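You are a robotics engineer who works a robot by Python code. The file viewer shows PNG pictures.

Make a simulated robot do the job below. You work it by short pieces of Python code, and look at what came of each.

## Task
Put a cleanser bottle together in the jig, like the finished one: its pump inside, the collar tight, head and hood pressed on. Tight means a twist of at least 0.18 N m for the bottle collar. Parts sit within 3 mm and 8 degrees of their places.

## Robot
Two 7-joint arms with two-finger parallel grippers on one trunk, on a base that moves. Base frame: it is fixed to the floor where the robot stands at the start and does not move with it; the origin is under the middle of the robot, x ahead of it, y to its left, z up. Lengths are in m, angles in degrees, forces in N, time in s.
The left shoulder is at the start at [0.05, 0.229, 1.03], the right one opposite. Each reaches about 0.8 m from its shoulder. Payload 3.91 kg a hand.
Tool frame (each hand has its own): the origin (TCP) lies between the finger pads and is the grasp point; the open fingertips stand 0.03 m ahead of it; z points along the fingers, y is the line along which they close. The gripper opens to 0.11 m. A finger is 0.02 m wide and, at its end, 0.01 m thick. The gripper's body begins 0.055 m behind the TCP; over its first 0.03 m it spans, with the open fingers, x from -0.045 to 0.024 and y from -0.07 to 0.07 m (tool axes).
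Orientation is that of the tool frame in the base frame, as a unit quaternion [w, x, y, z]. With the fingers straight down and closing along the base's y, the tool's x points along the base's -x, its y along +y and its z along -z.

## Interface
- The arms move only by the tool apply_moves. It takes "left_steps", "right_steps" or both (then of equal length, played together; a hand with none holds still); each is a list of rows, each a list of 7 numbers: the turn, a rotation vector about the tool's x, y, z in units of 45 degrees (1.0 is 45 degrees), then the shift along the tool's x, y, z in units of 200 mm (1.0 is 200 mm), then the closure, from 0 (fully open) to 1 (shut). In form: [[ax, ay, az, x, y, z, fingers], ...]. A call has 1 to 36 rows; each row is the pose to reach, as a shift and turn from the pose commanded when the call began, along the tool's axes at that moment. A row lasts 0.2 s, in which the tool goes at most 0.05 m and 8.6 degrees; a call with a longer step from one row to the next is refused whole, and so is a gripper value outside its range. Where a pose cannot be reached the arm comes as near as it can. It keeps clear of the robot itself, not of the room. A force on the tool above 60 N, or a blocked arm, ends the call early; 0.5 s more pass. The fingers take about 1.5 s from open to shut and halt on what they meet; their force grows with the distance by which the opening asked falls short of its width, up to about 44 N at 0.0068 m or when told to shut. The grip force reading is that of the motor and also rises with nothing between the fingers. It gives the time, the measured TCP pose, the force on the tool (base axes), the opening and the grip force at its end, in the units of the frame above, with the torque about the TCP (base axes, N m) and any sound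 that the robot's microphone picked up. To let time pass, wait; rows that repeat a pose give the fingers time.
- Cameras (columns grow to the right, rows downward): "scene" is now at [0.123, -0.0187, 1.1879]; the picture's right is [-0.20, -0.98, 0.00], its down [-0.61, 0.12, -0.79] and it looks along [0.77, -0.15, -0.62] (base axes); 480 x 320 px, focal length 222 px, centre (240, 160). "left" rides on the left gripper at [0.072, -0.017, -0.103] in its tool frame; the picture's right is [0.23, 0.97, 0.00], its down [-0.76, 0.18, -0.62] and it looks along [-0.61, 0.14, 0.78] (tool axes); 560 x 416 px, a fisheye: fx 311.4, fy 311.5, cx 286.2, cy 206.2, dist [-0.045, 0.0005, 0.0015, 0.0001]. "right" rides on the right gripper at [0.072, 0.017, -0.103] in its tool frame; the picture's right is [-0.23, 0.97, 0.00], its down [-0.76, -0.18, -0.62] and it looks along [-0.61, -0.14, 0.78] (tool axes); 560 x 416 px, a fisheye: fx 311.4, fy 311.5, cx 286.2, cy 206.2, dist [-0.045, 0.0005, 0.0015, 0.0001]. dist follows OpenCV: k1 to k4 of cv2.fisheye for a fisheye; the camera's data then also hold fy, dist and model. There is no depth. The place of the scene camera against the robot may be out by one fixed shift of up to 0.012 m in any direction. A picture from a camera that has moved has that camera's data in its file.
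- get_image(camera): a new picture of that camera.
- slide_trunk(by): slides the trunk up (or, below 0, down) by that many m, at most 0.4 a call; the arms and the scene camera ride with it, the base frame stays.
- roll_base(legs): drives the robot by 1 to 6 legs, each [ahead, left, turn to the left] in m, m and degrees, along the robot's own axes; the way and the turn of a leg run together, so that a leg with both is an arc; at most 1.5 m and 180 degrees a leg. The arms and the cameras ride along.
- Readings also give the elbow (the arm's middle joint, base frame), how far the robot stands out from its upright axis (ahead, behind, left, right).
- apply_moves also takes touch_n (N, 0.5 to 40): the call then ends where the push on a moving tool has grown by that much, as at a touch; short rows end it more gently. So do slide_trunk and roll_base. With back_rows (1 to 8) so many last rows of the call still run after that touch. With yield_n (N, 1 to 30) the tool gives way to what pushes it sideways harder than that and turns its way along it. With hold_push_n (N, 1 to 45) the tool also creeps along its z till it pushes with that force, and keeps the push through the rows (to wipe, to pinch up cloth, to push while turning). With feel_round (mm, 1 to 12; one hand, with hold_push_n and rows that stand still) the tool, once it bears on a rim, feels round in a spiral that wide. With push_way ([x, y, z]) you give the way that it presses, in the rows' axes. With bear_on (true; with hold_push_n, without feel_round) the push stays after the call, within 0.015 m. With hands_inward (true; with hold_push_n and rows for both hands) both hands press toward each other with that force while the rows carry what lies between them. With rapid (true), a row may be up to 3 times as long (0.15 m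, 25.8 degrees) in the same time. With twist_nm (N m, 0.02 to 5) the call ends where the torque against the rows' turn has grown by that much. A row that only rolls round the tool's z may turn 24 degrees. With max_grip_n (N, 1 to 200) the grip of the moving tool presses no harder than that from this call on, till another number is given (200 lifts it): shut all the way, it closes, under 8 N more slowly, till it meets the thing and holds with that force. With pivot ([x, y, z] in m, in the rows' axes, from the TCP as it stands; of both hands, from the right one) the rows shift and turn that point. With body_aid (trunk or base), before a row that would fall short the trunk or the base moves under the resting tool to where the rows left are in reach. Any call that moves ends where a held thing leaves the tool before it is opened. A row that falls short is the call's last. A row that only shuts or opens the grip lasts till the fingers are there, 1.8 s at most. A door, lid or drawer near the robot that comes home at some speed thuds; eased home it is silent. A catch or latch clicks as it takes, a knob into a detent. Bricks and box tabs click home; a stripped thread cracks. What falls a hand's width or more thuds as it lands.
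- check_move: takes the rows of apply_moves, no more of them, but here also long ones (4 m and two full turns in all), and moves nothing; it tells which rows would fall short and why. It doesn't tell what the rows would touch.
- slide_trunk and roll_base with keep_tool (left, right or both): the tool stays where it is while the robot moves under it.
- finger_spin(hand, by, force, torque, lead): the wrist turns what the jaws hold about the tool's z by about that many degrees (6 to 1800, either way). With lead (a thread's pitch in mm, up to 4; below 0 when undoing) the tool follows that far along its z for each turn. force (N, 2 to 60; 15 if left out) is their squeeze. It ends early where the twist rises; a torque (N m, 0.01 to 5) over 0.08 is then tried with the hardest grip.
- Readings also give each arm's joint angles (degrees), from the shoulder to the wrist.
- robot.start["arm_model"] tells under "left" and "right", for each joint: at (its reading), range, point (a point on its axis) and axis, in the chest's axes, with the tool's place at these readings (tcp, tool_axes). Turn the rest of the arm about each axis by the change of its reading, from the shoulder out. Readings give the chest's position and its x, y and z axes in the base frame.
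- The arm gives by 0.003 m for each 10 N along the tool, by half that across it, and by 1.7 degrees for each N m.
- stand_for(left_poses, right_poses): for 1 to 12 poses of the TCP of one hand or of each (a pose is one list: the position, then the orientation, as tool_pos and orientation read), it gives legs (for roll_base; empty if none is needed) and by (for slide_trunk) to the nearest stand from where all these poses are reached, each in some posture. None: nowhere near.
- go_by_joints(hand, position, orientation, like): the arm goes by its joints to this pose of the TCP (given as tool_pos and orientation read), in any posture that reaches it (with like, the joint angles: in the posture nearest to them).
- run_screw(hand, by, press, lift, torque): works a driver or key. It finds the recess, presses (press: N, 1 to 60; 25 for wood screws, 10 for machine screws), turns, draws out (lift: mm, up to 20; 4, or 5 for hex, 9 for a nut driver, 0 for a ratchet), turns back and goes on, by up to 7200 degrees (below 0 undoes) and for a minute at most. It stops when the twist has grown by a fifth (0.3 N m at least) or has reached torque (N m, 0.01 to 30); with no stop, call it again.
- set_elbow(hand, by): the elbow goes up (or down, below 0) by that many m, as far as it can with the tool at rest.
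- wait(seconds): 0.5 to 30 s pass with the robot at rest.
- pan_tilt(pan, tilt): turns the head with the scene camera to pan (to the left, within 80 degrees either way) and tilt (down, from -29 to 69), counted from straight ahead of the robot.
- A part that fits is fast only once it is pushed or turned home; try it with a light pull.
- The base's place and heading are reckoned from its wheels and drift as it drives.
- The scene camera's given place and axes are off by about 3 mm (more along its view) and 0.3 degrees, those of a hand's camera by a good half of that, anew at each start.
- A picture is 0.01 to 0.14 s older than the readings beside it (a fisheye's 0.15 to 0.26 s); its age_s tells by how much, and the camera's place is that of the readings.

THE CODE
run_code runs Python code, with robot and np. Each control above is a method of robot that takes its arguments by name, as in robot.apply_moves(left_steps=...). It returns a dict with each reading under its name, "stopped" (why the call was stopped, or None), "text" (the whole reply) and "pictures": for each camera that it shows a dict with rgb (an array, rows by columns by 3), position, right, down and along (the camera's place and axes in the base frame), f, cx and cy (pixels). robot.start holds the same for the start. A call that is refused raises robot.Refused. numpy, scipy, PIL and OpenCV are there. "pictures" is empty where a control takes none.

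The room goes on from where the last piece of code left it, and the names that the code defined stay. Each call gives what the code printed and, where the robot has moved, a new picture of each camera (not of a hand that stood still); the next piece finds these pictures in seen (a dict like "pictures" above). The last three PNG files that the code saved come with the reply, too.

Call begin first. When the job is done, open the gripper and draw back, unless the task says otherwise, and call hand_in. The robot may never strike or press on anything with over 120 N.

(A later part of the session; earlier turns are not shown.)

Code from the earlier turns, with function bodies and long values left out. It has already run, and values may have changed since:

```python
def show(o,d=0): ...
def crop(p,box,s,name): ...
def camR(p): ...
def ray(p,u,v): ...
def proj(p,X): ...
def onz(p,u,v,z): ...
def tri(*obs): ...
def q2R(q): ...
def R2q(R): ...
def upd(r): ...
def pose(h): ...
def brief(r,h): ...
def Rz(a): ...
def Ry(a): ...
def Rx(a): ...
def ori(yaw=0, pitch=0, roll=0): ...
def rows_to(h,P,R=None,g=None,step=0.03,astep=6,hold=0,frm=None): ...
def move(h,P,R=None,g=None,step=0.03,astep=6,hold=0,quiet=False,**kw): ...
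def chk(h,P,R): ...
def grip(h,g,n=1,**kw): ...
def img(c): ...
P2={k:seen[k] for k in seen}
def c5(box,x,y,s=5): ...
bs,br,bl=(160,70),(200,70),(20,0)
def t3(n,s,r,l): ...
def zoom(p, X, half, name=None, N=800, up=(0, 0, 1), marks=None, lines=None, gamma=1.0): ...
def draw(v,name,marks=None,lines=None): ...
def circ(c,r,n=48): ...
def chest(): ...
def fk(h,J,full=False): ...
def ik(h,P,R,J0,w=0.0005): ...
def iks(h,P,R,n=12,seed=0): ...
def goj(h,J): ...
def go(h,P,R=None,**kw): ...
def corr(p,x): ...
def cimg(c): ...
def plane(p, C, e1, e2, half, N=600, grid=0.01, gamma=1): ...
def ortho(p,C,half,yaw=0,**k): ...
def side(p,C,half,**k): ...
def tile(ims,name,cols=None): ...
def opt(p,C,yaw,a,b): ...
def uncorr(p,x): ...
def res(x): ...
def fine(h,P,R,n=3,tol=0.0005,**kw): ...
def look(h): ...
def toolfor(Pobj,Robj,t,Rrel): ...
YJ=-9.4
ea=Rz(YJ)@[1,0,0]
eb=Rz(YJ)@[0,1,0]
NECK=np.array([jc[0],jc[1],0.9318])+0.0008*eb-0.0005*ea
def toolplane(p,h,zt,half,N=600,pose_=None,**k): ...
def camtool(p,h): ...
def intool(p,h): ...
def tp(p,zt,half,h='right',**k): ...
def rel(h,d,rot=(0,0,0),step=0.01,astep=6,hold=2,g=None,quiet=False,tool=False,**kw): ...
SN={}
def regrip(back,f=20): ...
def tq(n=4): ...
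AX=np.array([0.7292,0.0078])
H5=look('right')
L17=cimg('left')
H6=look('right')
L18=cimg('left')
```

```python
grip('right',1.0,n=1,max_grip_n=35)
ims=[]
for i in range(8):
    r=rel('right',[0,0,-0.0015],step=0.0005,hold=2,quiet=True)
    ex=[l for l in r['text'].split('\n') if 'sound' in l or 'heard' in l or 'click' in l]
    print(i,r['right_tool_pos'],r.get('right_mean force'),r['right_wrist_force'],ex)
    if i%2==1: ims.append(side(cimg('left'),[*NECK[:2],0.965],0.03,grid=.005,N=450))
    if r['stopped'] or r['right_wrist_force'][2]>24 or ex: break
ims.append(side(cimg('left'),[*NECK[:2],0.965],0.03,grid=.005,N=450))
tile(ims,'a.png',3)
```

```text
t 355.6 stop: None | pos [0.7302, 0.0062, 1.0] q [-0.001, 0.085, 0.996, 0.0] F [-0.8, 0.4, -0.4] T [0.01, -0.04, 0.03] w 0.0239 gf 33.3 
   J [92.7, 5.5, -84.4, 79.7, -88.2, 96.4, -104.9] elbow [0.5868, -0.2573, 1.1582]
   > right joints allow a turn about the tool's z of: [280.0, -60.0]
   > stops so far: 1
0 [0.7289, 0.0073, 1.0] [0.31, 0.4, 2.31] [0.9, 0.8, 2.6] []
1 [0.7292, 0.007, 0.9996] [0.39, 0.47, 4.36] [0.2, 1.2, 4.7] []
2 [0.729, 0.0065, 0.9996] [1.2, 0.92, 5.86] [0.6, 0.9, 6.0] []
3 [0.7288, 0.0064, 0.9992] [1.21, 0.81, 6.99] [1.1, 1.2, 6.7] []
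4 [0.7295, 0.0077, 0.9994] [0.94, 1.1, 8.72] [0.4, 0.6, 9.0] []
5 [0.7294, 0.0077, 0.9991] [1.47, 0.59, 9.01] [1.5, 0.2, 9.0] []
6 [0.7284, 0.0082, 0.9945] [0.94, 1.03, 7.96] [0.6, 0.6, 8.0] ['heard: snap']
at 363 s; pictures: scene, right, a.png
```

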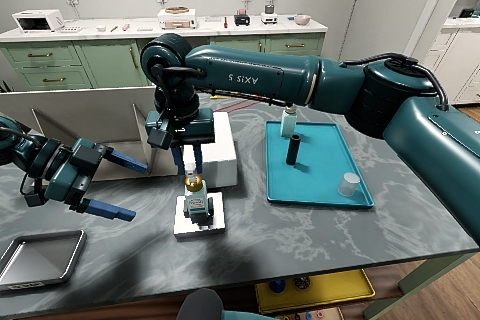

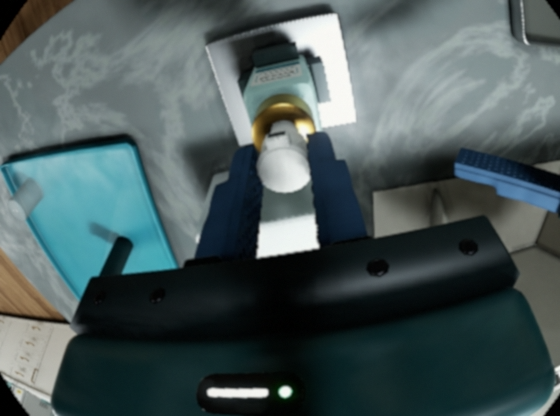

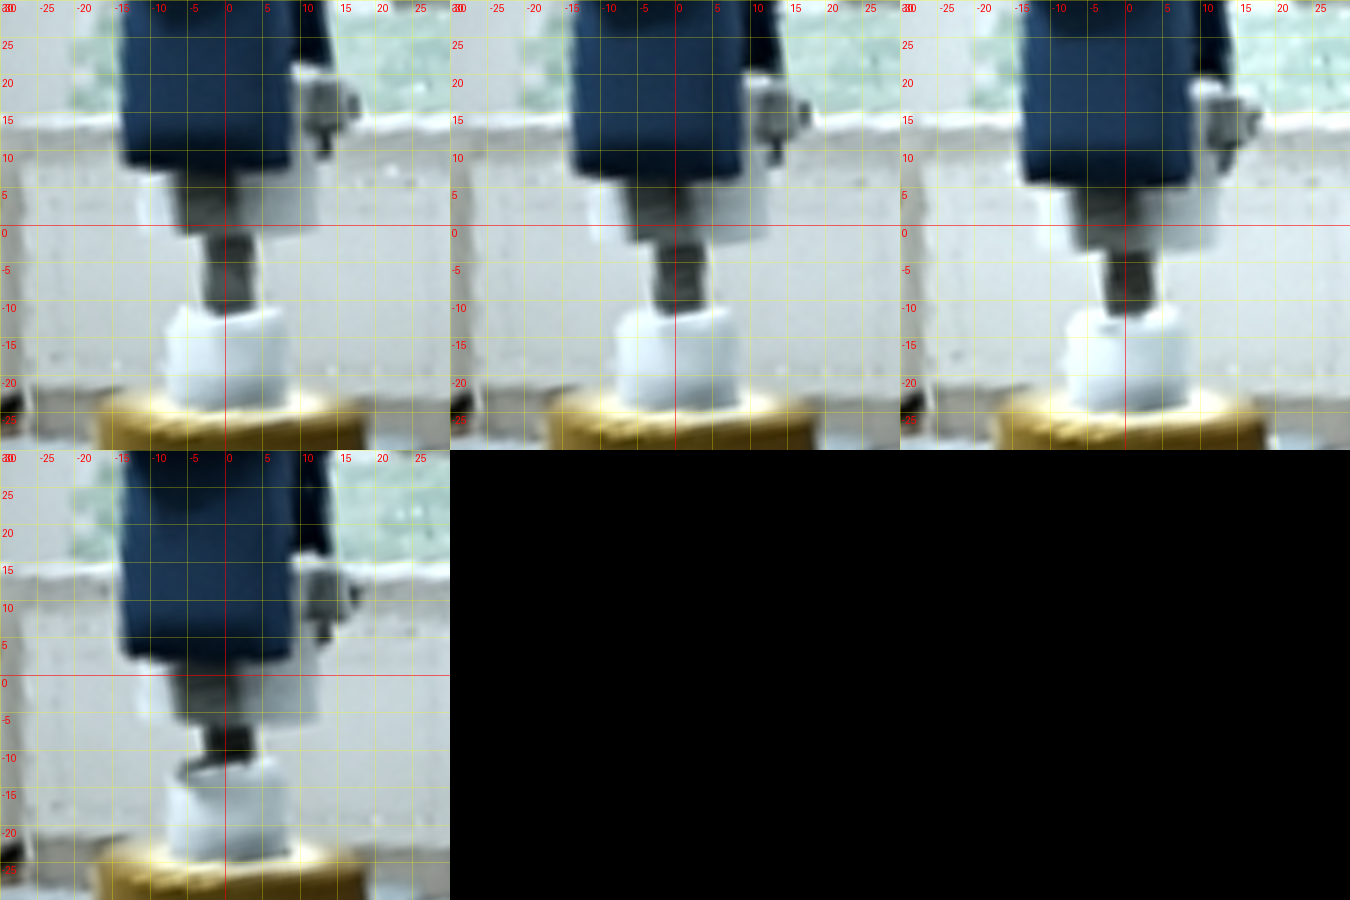

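```python
rel('right',[0,0,0.0035],step=0.001)
grip('right',0.4,n=2,max_grip_n=15)
rel('right',[0,0,0.05],step=0.012)
H7=look('right'); L19=cimg('left')
tile([ortho(H7,[*AX,0.9795],0.035,yaw=YJ,grid=.005),side(L19,[*NECK[:2],0.955],0.035,grid=.005)],'a.png')
HO=np.array([0.6929,-0.4022])
r=go('right',[0.70,-0.2,1.04],ori(-30,0),quiet=True,g=0.3)
r=go('right',[*HO,0.99],ori(-100,0),quiet=True)
r=go('right',[*HO,0.93],ori(-100,0),step=0.015,hold=2)
D1=look('right')
tile([ortho(D1,[*HO,0.857],0.04,yaw=-100,grid=.005),ortho(D1,[*HO,0.805],0.04,yaw=-100,grid=.005)],'b.png')
```

```text
t 364.6 stop: None | pos [0.7291, 0.0075, 0.9948] q [-0.002, 0.084, 0.996, 0.001] F [0.6, 1.0, 3.0] T [0.06, 0.01, 0.01] w 0.0239 gf 33.8 
   J [92.1, 5.7, -84.8, 80.1, -88.7, 95.7, -104.7] elbow [0.5866, -0.2565, 1.1547]
   > right joints allow a turn about the tool's z of: [280.0, -60.0]
   > stops so far: 1
t 365.8 stop: None | pos [0.73, 0.006, 0.9944] q [-0.002, 0.084, 0.996, 0.001] F [-0.5, -0.2, -0.4] T [-0.01, 0.02, -0.02] w 0.0655 gf 0.1 
   J [92.0, 5.6, -84.8, 80.0, -88.8, 95.6, -104.9] elbow [0.5874, -0.2564, 1.154]
   > right joints allow a turn about the tool's z of: [280.0, -60.0]
   > stops so far: 1
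t 367.3 stop: None | pos [0.728, 0.0071, 1.0444] q [-0.002, 0.084, 0.996, 0.001] F [0.1, 0.5, -0.1] T [-0.03, 0.01, -0.02] w 0.0655 gf 0.0 
   J [96.6, 4.9, -81.6, 78.1, -85.1, 100.1, -105.2] elbow [0.584, -0.2537, 1.1807]
   > right joints allow a turn about the tool's z of: [280.0, -60.0]
   > stops so far: 1
t 373.8 stop: None | pos [0.6922, -0.4011, 0.9319] q [0.0, 0.768, 0.64, 0.002] F [0.0, -0.3, 0.3] T [0.02, 0.0, -0.01] w 0.0766 gf 0.1 
   J [83.9, 61.9, -85.3, 90.7, -92.8, 89.1, -60.1] elbow [0.403, -0.4839, 1.1283]
   > right joints allow a turn about the tool's z of: [230.0, -110.0]
   > stops so far: 1
at 374 s; pictures: scene, right, a.png, b.png
```

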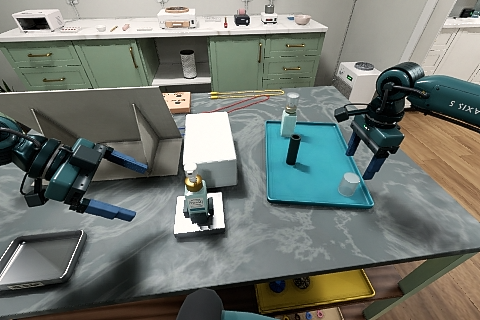

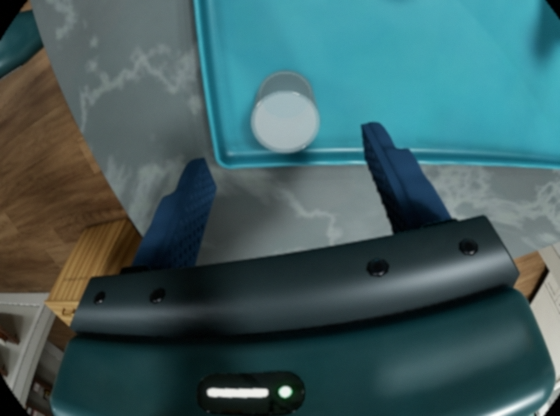

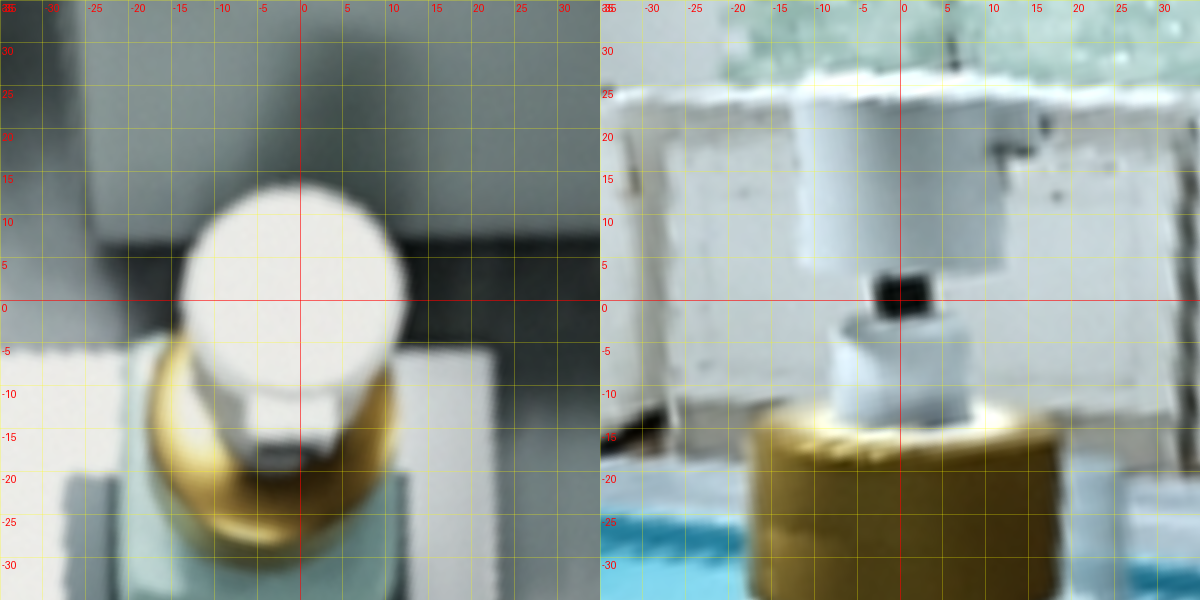

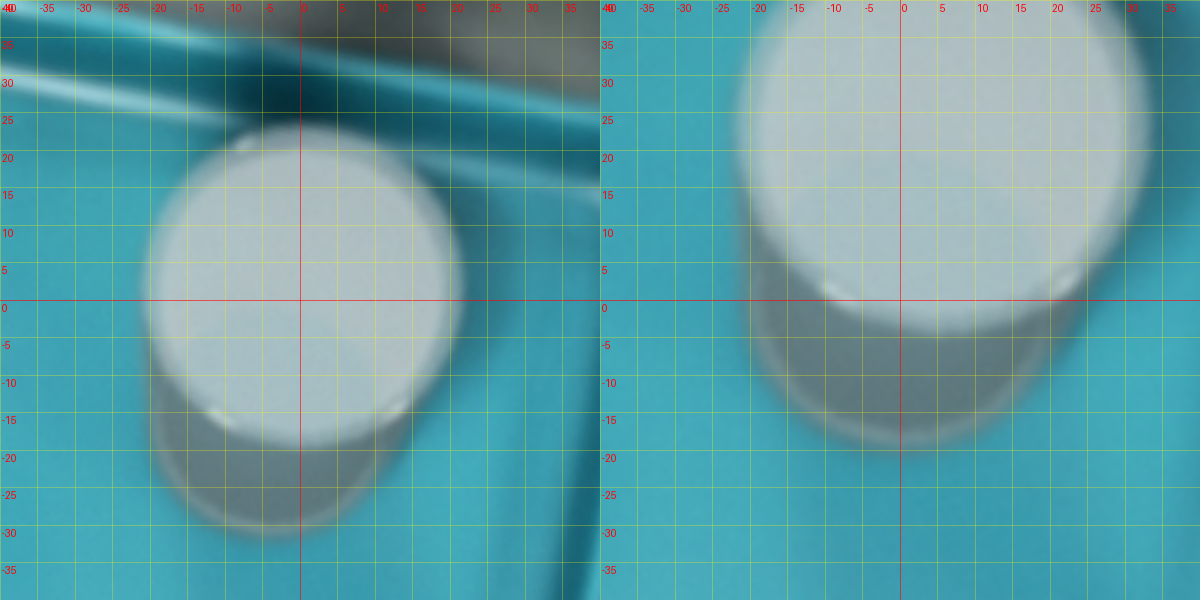

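```python
SN['right']=ori(-100,0)
T=np.array([*HO,0.859])+0.001*(Rz(-100)@[1,0,0])+0.0003*(Rz(-100)@[0,-1,0])
r=go('right',T,ori(-100,0),step=0.005,hold=2,touch_n=3); print(T)
D2=look('right')
tile([tp(D2,0.0,0.035,grid=.005),tp(D2,0.054,0.035,grid=.005)],'a.png')
```

```text
t 377.9 stop: None | pos [0.692, -0.4031, 0.8578] q [-0.001, 0.766, 0.643, 0.003] F [-0.4, -0.2, -0.9] T [-0.03, 0.01, 0.01] w 0.0766 gf 0.2 
   J [76.1, 60.4, -87.6, 87.8, -96.4, 79.9, -61.4] elbow [0.4067, -0.48, 1.0998]
   > right joints allow a turn about the tool's z of: [230.0, -110.0]
   > stops so far: 1
[ 0.6924 -0.4031  0.859 ]
at 378 s; pictures: scene, right, a.png
```

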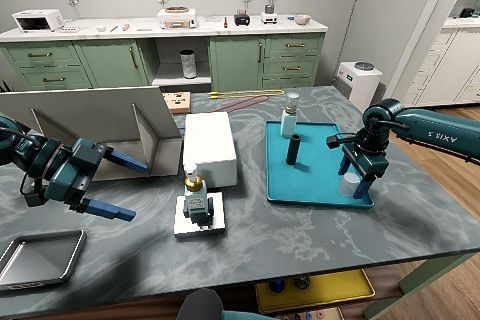

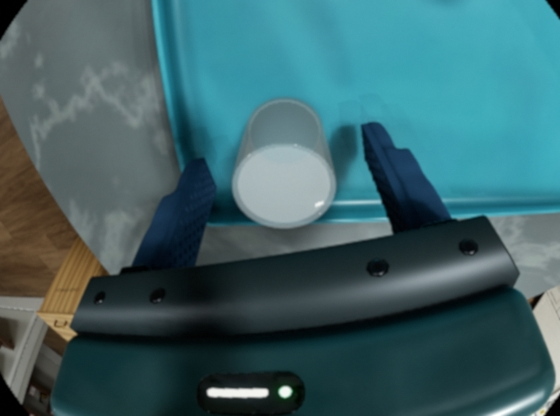

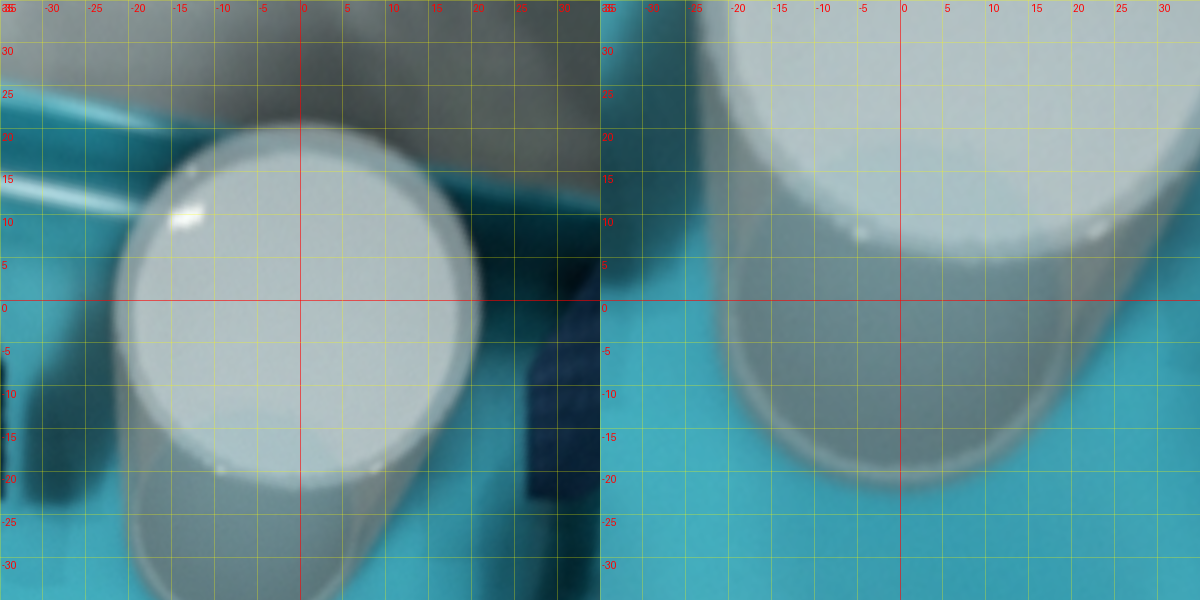

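```python
rel('right',[0.001,0.0002,0],tool=True,quiet=True)
grip('right',1.0,n=2,max_grip_n=20)
rel('right',[0,0,-0.02],tool=True,step=0.005,touch_n=4,hold=0,quiet=True)
rel('right',[0,0,-0.17],tool=True,step=0.02,hold=0,quiet=True)
D3=look('right')
r=go('right',[0.71,-0.25,1.06],ori(-50,0),step=0.025,quiet=True)
r=go('right',[0.728,-0.08,1.06],ori(YJ,0),step=0.025,quiet=True)
AX=np.array([0.7294,0.0072]); T=np.array([*AX,1.042])
r=go('right',T+[0,0,0.012],ori(YJ,0),step=0.02,hold=2,quiet=True)
r=go('right',T,ori(YJ,0),step=0.01,hold=2); SN['right']=ori(YJ,0)
D4=look('right'); L20=cimg('left')
tile([tp(D4,0.054,0.03,grid=.005),tp(D4,1.042-0.9805,0.03,grid=.005),side(L20,[*NECK[:2],0.975],0.035,grid=.005)],'a.png')
```

```text
t 381.5 stop: None | pos [0.691, -0.404, 0.8578] q [-0.001, 0.766, 0.643, 0.003] F [0.5, 0.0, 1.1] T [-0.02, -0.01, -0.02] w 0.0426 gf 17.0 
   J [76.1, 60.3, -87.6, 87.9, -96.4, 79.9, -61.3] elbow [0.4066, -0.4804, 1.1021]
   > right joints allow a turn about the tool's z of: [230.0, -110.0]
   > stops so far: 1
t 391.8 stop: None | pos [0.7304, 0.008, 1.041] q [-0.002, 0.082, 0.997, 0.001] F [0.1, -0.4, 0.6] T [0.02, 0.0, 0.0] w 0.0424 gf 16.9 
   J [96.1, 4.8, -82.2, 77.9, -85.6, 99.3, -105.7] elbow [0.5857, -0.2532, 1.1813]
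   > right joints allow a turn about the tool's z of: [280.0, -60.0]
   > stops so far: 1
at 392 s; pictures: scene, right, a.png
```

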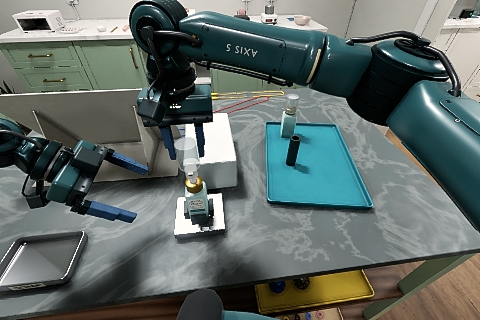

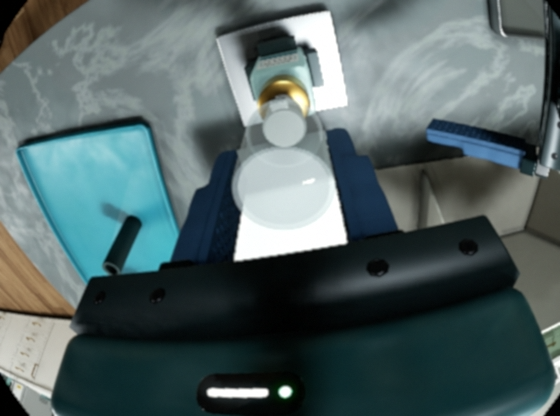

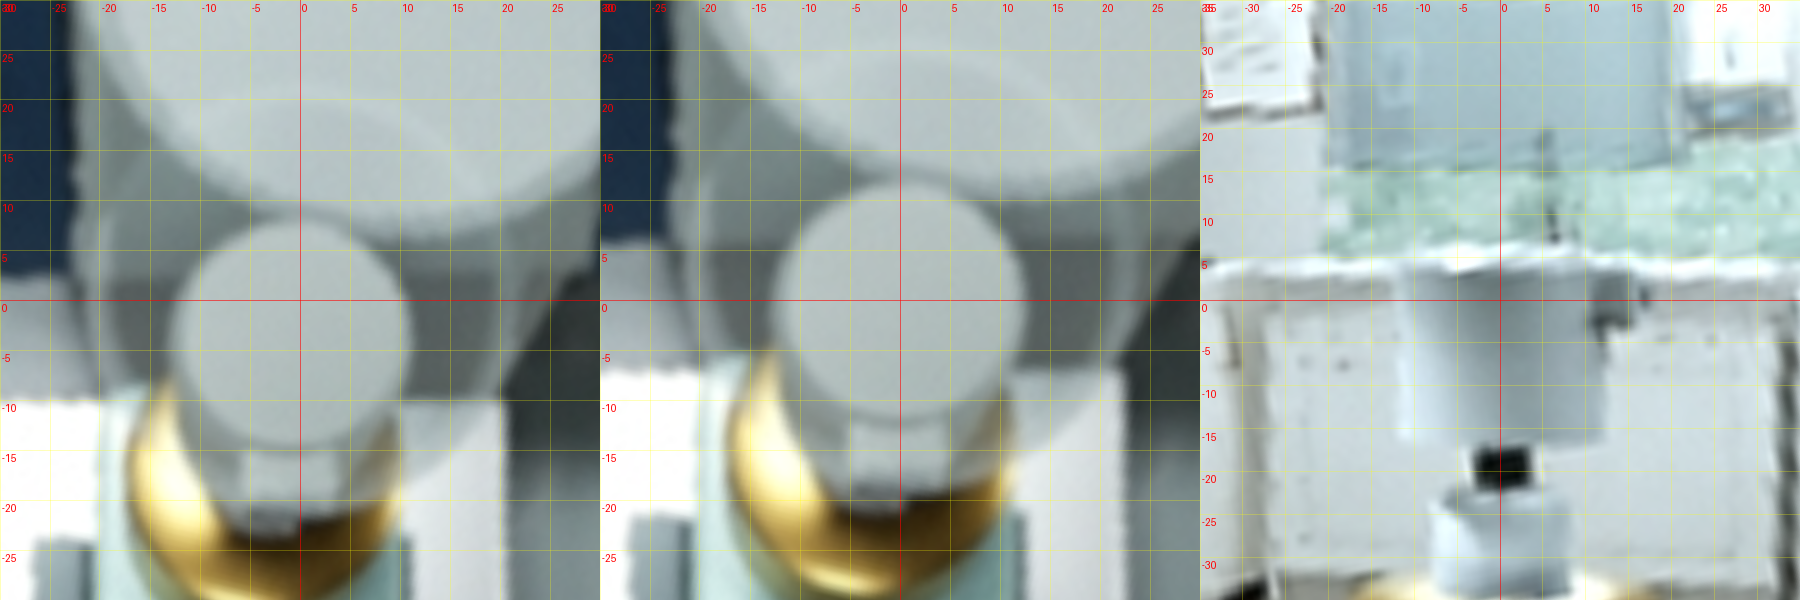

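```python
rel('right',0.0003*ea+[0,0,-0.045],step=0.0015,hold=2,touch_n=3)
D5=look('right'); L21=cimg('left'); z=pose('right')[0][2]
tile([tp(D5,0.052,0.03,grid=.005),tp(D5,z-0.9395,0.03,grid=.005),side(L21,[*NECK[:2],0.955],0.035,grid=.005)],'a.png')
```

```text
t 399.1 stop: None | pos [0.7296, 0.0088, 0.9969] q [-0.002, 0.082, 0.997, 0.001] F [0.0, 0.3, -0.3] T [-0.02, -0.01, 0.03] w 0.0424 gf 17.0 
   J [92.1, 5.3, -85.1, 79.7, -88.8, 95.3, -105.1] elbow [0.5902, -0.2534, 1.1592]
   > right joints allow a turn about the tool's z of: [280.0, -60.0]
   > stops so far: 1
at 400 s; pictures: scene, right, a.png
```

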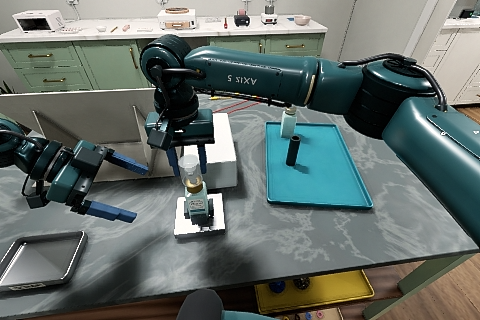

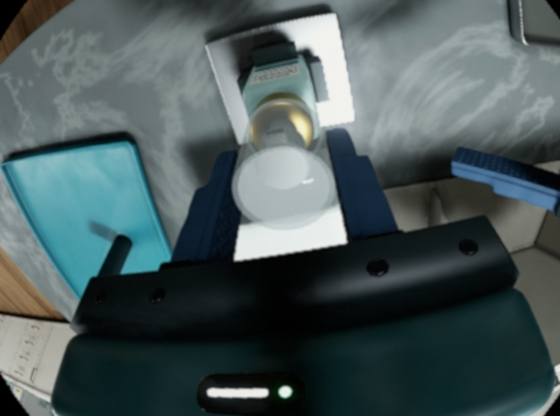

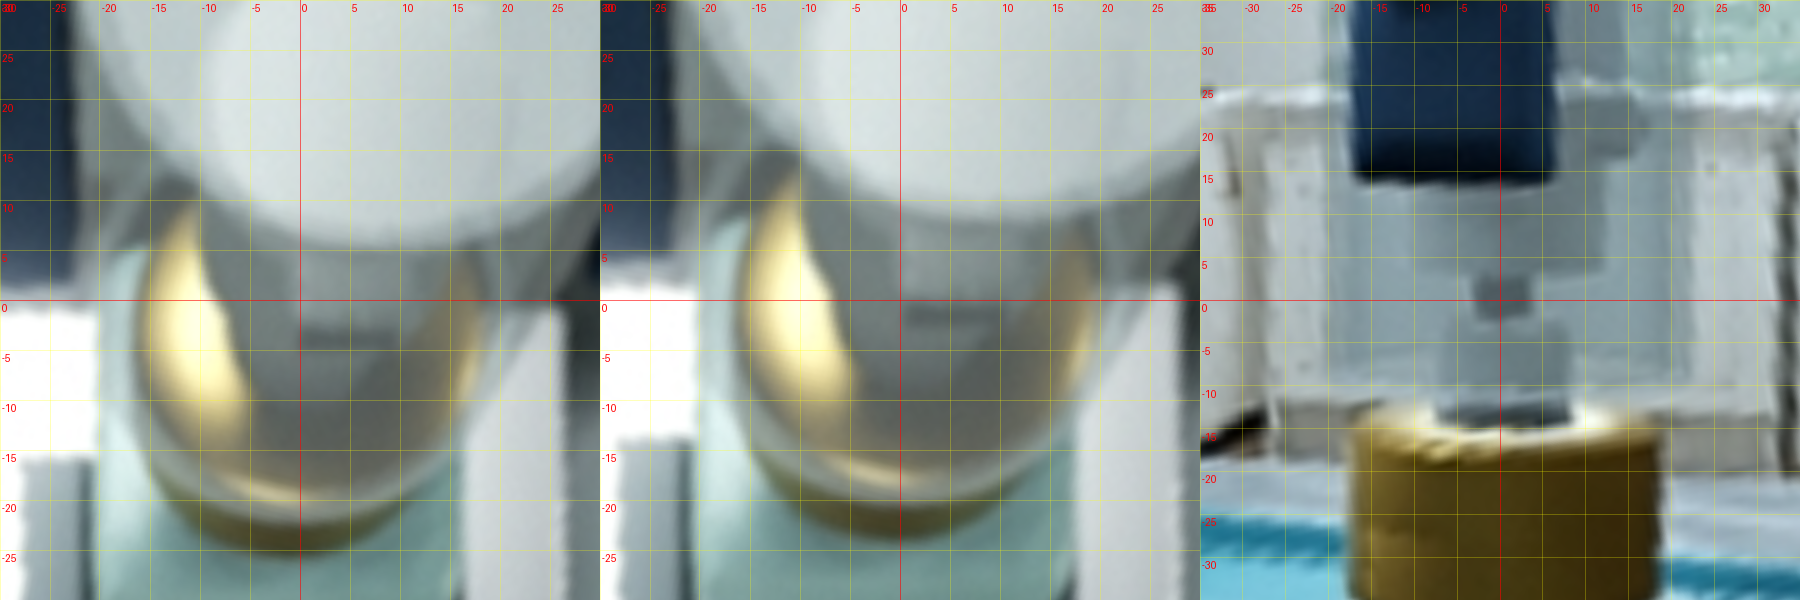

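```python
rel('right',0.0007*ea-0.0012*eb,hold=2,quiet=True)
rel('right',[0,0,-0.018],step=0.0007,hold=0,touch_n=4)
D6=look('right'); L22=cimg('left'); z=pose('right')[0][2]
tile([tp(D6,0.052,0.03,grid=.005),side(L22,[*NECK[:2],0.955],0.04,grid=.005)],'a.png')
```

```text
t 405.7 stop: None | pos [0.7298, 0.0068, 0.9797] q [-0.002, 0.082, 0.997, 0.001] F [-0.2, 1.1, 0.5] T [-0.03, -0.01, 0.04] w 0.0424 gf 16.7 
   J [90.4, 5.6, -86.3, 80.0, -90.1, 93.7, -105.3] elbow [0.5864, -0.2563, 1.1491]
   > right joints allow a turn about the tool's z of: [280.0, -60.0]
   > stops so far: 1
at 406 s; pictures: scene, right, a.png
```

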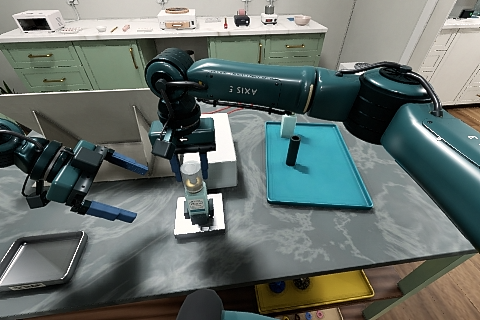

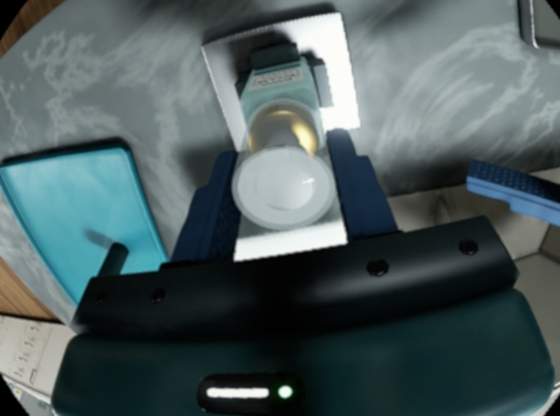

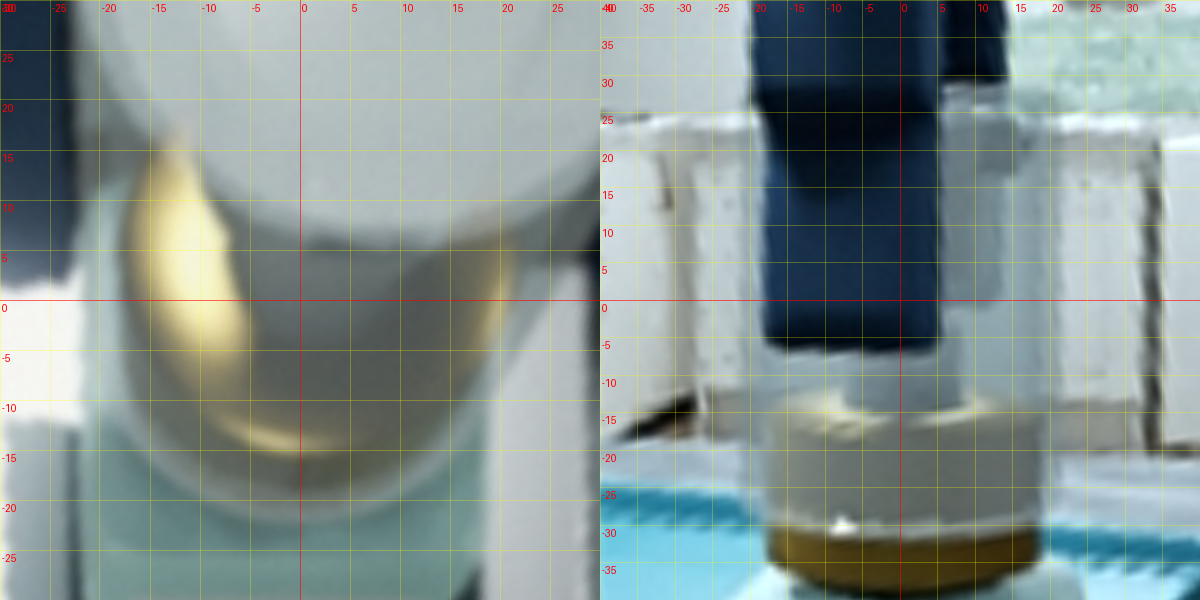

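```python
grip('right',1.0,n=1,max_grip_n=28)
ims=[]
for i in range(10):
    r=rel('right',[0,0,-0.0012],step=0.0004,hold=2,quiet=True)
    ex=[l for l in r['text'].split('\n') if 'heard' in l]
    print(i,r['right_tool_pos'],r.get('right_mean force'),r['right_wrist_force'],ex)
    if i%3==2: ims.append(side(cimg('left'),[*NECK[:2],0.955],0.04,grid=.005,N=500))
    if r['stopped'] or r['right_wrist_force'][2]>20 or ex: break
ims.append(side(cimg('left'),[*NECK[:2],0.955],0.04,grid=.005,N=500))
tile(ims,'a.png')
```

```text
t 406.7 stop: None | pos [0.7298, 0.0067, 0.9797] q [-0.002, 0.082, 0.997, 0.001] F [1.0, 0.1, 0.0] T [-0.03, -0.01, 0.05] w 0.0423 gf 25.7 
   J [90.4, 5.6, -86.3, 80.0, -90.1, 93.7, -105.3] elbow [0.5864, -0.2563, 1.1491]
   > right joints allow a turn about the tool's z of: [280.0, -60.0]
   > stops so far: 1
0 [0.7295, 0.0067, 0.9802] [-0.21, -0.56, 4.32] [0.4, -0.3, 4.3] ['heard: snap']
at 408 s; pictures: scene, a.png
```

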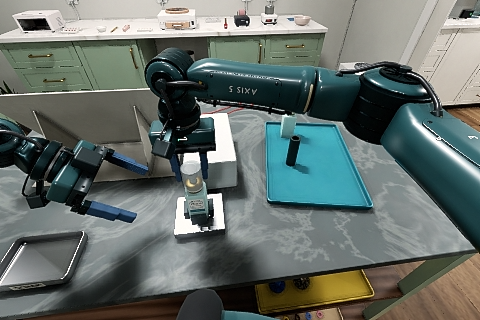

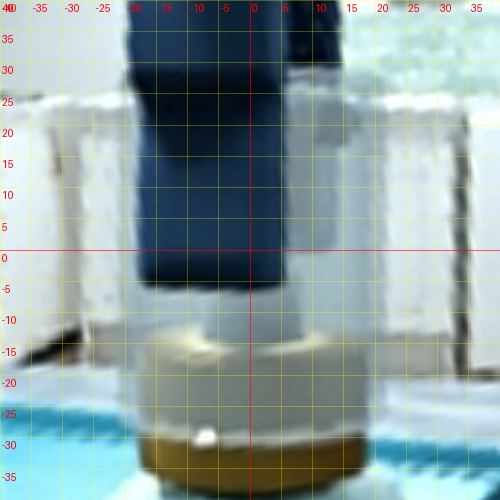

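```python
ims=[]
for i in range(2):
    r=rel('right',[0,0,-0.001],step=0.0004,hold=2,quiet=True)
    print(i,r['right_tool_pos'],r.get('right_mean force'),[l for l in r['text'].split('\n') if 'heard' in l])
    if r['right_wrist_force'][2]>10: break
n=i+1
ims.append(side(cimg('left'),[*NECK[:2],0.945],0.045,grid=.005,N=600))
r=rel('right',[0,0,0.001*n+0.0012+0.003],step=0.0005,hold=3)
ims.append(side(cimg('left'),[*NECK[:2],0.945],0.045,grid=.005,N=600))
r=rel('right',[0,0,-0.006],step=0.0005,hold=0,touch_n=2.5)
ims.append(side(cimg('left'),[*NECK[:2],0.945],0.045,grid=.005,N=600))
tile(ims,'a.png')
```

```text
0 [0.7295, 0.0067, 0.9802] [-0.14, -0.49, 5.98] []
1 [0.7295, 0.0067, 0.9801] [0.2, -0.2, 7.97] []
t 413.3 stop: None | pos [0.732, 0.0066, 0.9809] q [-0.002, 0.082, 0.997, 0.001] F [0.7, -1.0, -0.1] T [0.0, 0.02, -0.01] w 0.0423 gf 26.0 
   J [90.6, 5.7, -86.2, 80.1, -90.0, 93.9, -105.2] elbow [0.5871, -0.2558, 1.1488]
   > right joints allow a turn about the tool's z of: [280.0, -60.0]
   > stops so far: 1
t 415.3 stop: stopped in row 8 (right hand): the force on the tool changed by as much as was asked; the commanded pose now lies on the row's line, as far along as the tool got | pos [0.7308, 0.0069, 0.9795] q [-0.002, 0.082, 0.997, 0.001] F [0.4, -0.3, 0.2] T [-0.03, 0.01, 0.0] w 0.0423 gf 25.1 
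   J [90.5, 5.7, -86.2, 80.1, -90.0, 93.8, -105.2] elbow [0.5871, -0.2558, 1.1488]
   > right joints allow a turn about the tool's z of: [270.0, -60.0]
   > stops so far: 1
   > stopped in row 8 (right hand): the force on the tool changed by as much as was asked; the commanded pose now lies on the row's line, as far along as the tool got
at 415 s; pictures: scene, a.png
```

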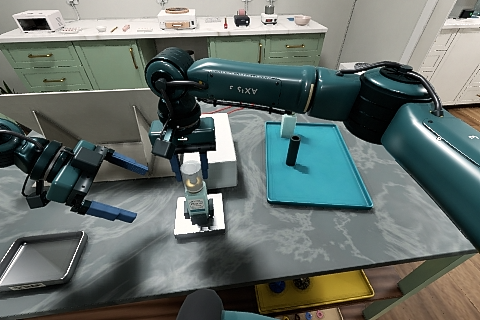

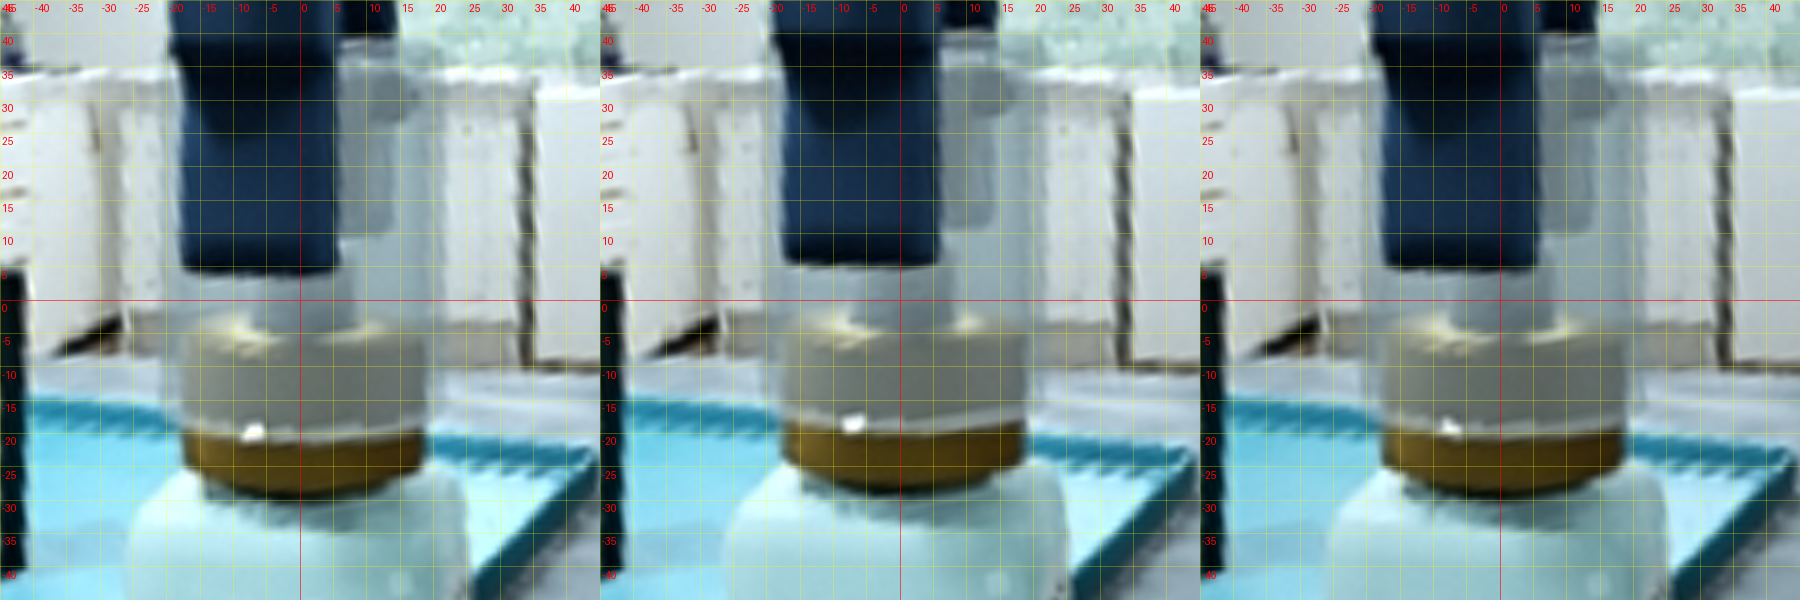

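```python
grip('right',0.2,n=2)
rel('right',[0,0,0.075],step=0.012)
E1=look('right'); L23=cimg('left')
Xf=tri((C2,275,103),(C3,336,109),(P2['left'],*c5(bl,238,965)))[0]
# same relative viewpoint as V2, turned so that the label is on the same side
FA=np.array([0.9975,-0.3635])
Pv=np.array([AX[0]+0.9656-FA[0],AX[1]-0.3324-FA[1],1.0224+0.0205])
r=go('right',Pv,ori(-40,45),step=0.02,hold=2)
E2=look('right')
tile([side(C2,[*FA,0.925],0.05,grid=.005),side(E2,[*AX,0.925+0.0205],0.05,grid=.005)],'a.png')
tile([side(L23,[*AX,0.90],0.095,N=800),ortho(E1,[*AX,0.8515],0.06,yaw=YJ,N=800)],'b.png')
```

```text
t 416.5 stop: None | pos [0.7308, 0.0069, 0.9795] q [-0.002, 0.082, 0.997, 0.001] F [0.4, -0.9, 0.2] T [0.03, -0.03, 0.01] w 0.0881 gf 0.0 
   J [90.5, 5.7, -86.2, 80.1, -90.0, 93.8, -105.2] elbow [0.5871, -0.2558, 1.1488]
   > right joints allow a turn about the tool's z of: [270.0, -60.0]
   > stops so far: 1
t 418.4 stop: None | pos [0.7311, 0.0064, 1.0556] q [-0.002, 0.082, 0.997, 0.001] F [0.1, 0.3, 0.3] T [-0.03, 0.01, 0.02] w 0.0881 gf 0.1 
   J [97.4, 4.6, -81.4, 76.9, -84.7, 100.5, -106.3] elbow [0.5856, -0.2501, 1.1918]
   > right joints allow a turn about the tool's z of: [280.0, -60.0]
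   > stops so far: 1
t 421.5 stop: None | pos [0.6988, 0.0381, 1.043] q [0.36, 0.318, 0.867, -0.133] F [0.2, -0.1, 0.0] T [-0.01, -0.02, 0.02] w 0.0881 gf 0.1 
   J [112.2, -11.2, -102.6, 92.5, -102.3, 103.1, -49.6] elbow [0.5723, -0.1615, 1.257]
   > right joints allow a turn about the tool's z of: [220.0, -120.0]
   > stops so far: 1
at 422 s; pictures: scene, right, a.png, b.png
```

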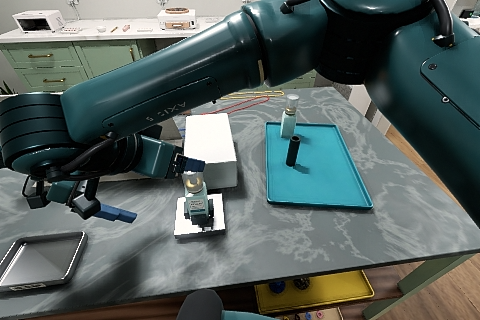

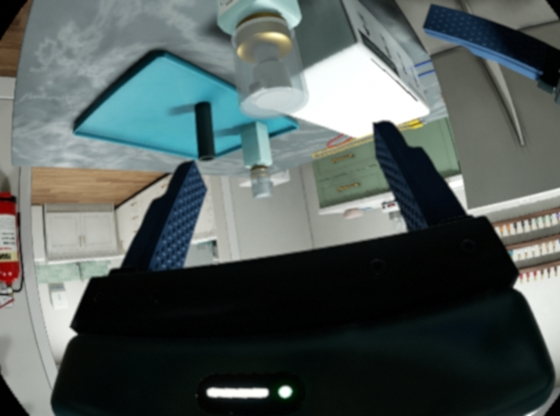

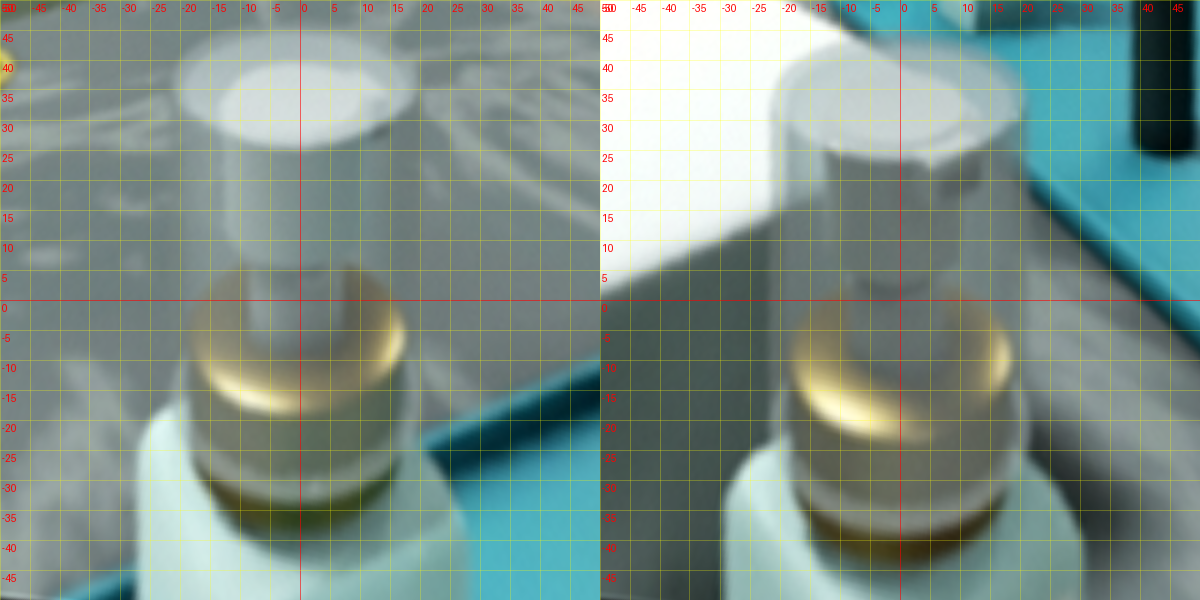

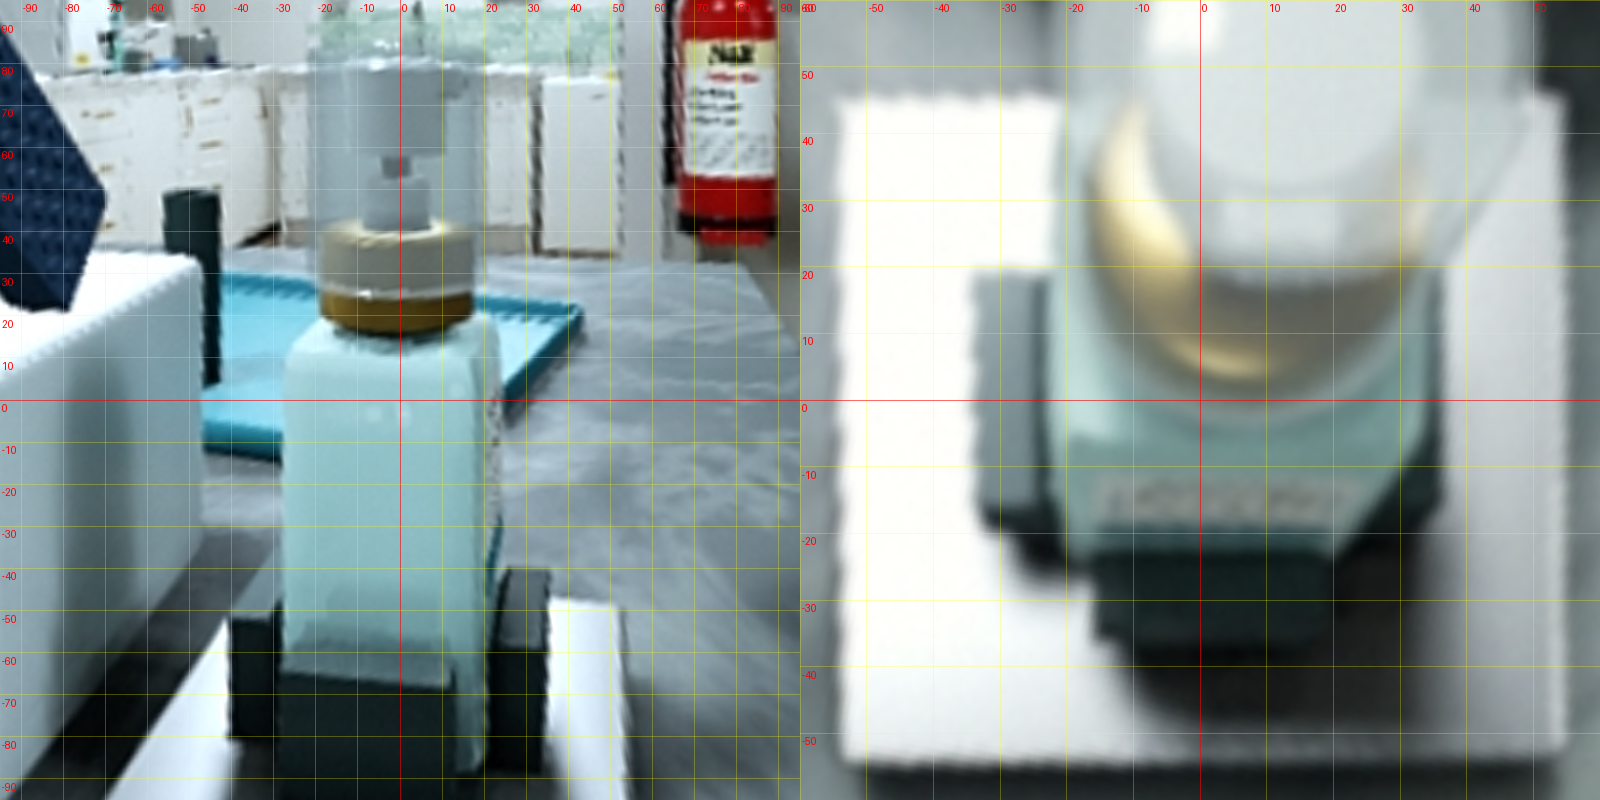

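```python
r=go('right',[0.72,0.0,1.08],ori(-20,10),step=0.02,quiet=True)
r=go('right',[0.62,-0.28,1.12],ori(-30,0),g=0.0)
r=go('left',[0.69,0.25,1.02],ori(261,45),step=0.02,hold=2)
r=upd(robot.wait(seconds=2)); print(r['text'])
Sf=img('scene'); crop(Sf,(160,70,390,250),5,'a.png')
zoom(cimg('left'),[*AX,0.90],0.11,'b.png')
```

```text
t 426.7 stop: None | pos [0.6168, -0.2789, 1.1209] q [0.0, 0.26, 0.966, 0.001] F [0.2, 0.0, -0.4] T [-0.01, 0.02, 0.01] w 0.11 gf 0.1 
   J [108.3, 58.1, -81.6, 110.7, -71.7, 108.4, -102.8] elbow [0.4092, -0.4748, 1.2118]
   > right joints allow a turn about the tool's z of: [280.0, -70.0]
   > stops so far: 1
t 428.7 stop: None | pos [0.6899, 0.2491, 1.0208] q [0.25, 0.702, 0.599, -0.292] F [-0.3, 0.2, -0.1] T [0.01, -0.01, 0.0] w 0.1104 gf 0.0 
   J [109.2, 82.9, -109.9, 111.2, -46.0, 69.3, 109.3] elbow [0.46, 0.5475, 1.1625]
   > left joints allow a turn about the tool's z of: [280.0, -60.0]
   > stops so far: 1
clock: 430.7
left_tool_pos: [0.6899, 0.249, 1.0206]
left_orientation: [0.25, 0.702, 0.6, -0.292]
left_wrist_force: [-0.3, 0.1, 0.2]
left_mean force: [-0.1, 0.02, 0.09]
left_wrist_torque: [0.02, -0.01, -0.01]
left_width: 0.1104
left_finger_force: 0.1
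left_joint angles: [109.2, 82.9, -109.9, 111.2, -46.0, 69.3, 109.3]
left_elbow: [0.46, 0.5475, 1.1625]
right_tool_pos: [0.6169, -0.2788, 1.1208]
right_orientation: [0.0, 0.26, 0.966, 0.001]
right_wrist_force: [0.6, 1.0, 0.7]
right_mean force: [0.1, 0.04, -0.17]
right_wrist_torque: [-0.03, -0.02, 0.0]
right_width: 0.11
right_finger_force: 0.1
right_joint angles: [108.3, 58.1, -81.6, 110.7, -71.7, 108.4, -102.7]
right_elbow: [0.4105, -0.4747, 1.2096]
trunk travel left (down, up): [-0.37, 0.133]
robot x, y, heading: [0.2702, 0.0347, -9.2]
stands out: [0.451, 0.295, 0.596, 0.547]
chest position: [0.2698, 0.0369, 1.1492]
chest axes: [[0.9874, -0.1585, 0.0], [0.1585, 0.9874, 0.0], [0.0, 0.0, 1.0]]
head pan, tilt: [-7.9, 42.0]
stops so far: 1
at 431 s; pictures: scene, right, left, a.png, b.png
```

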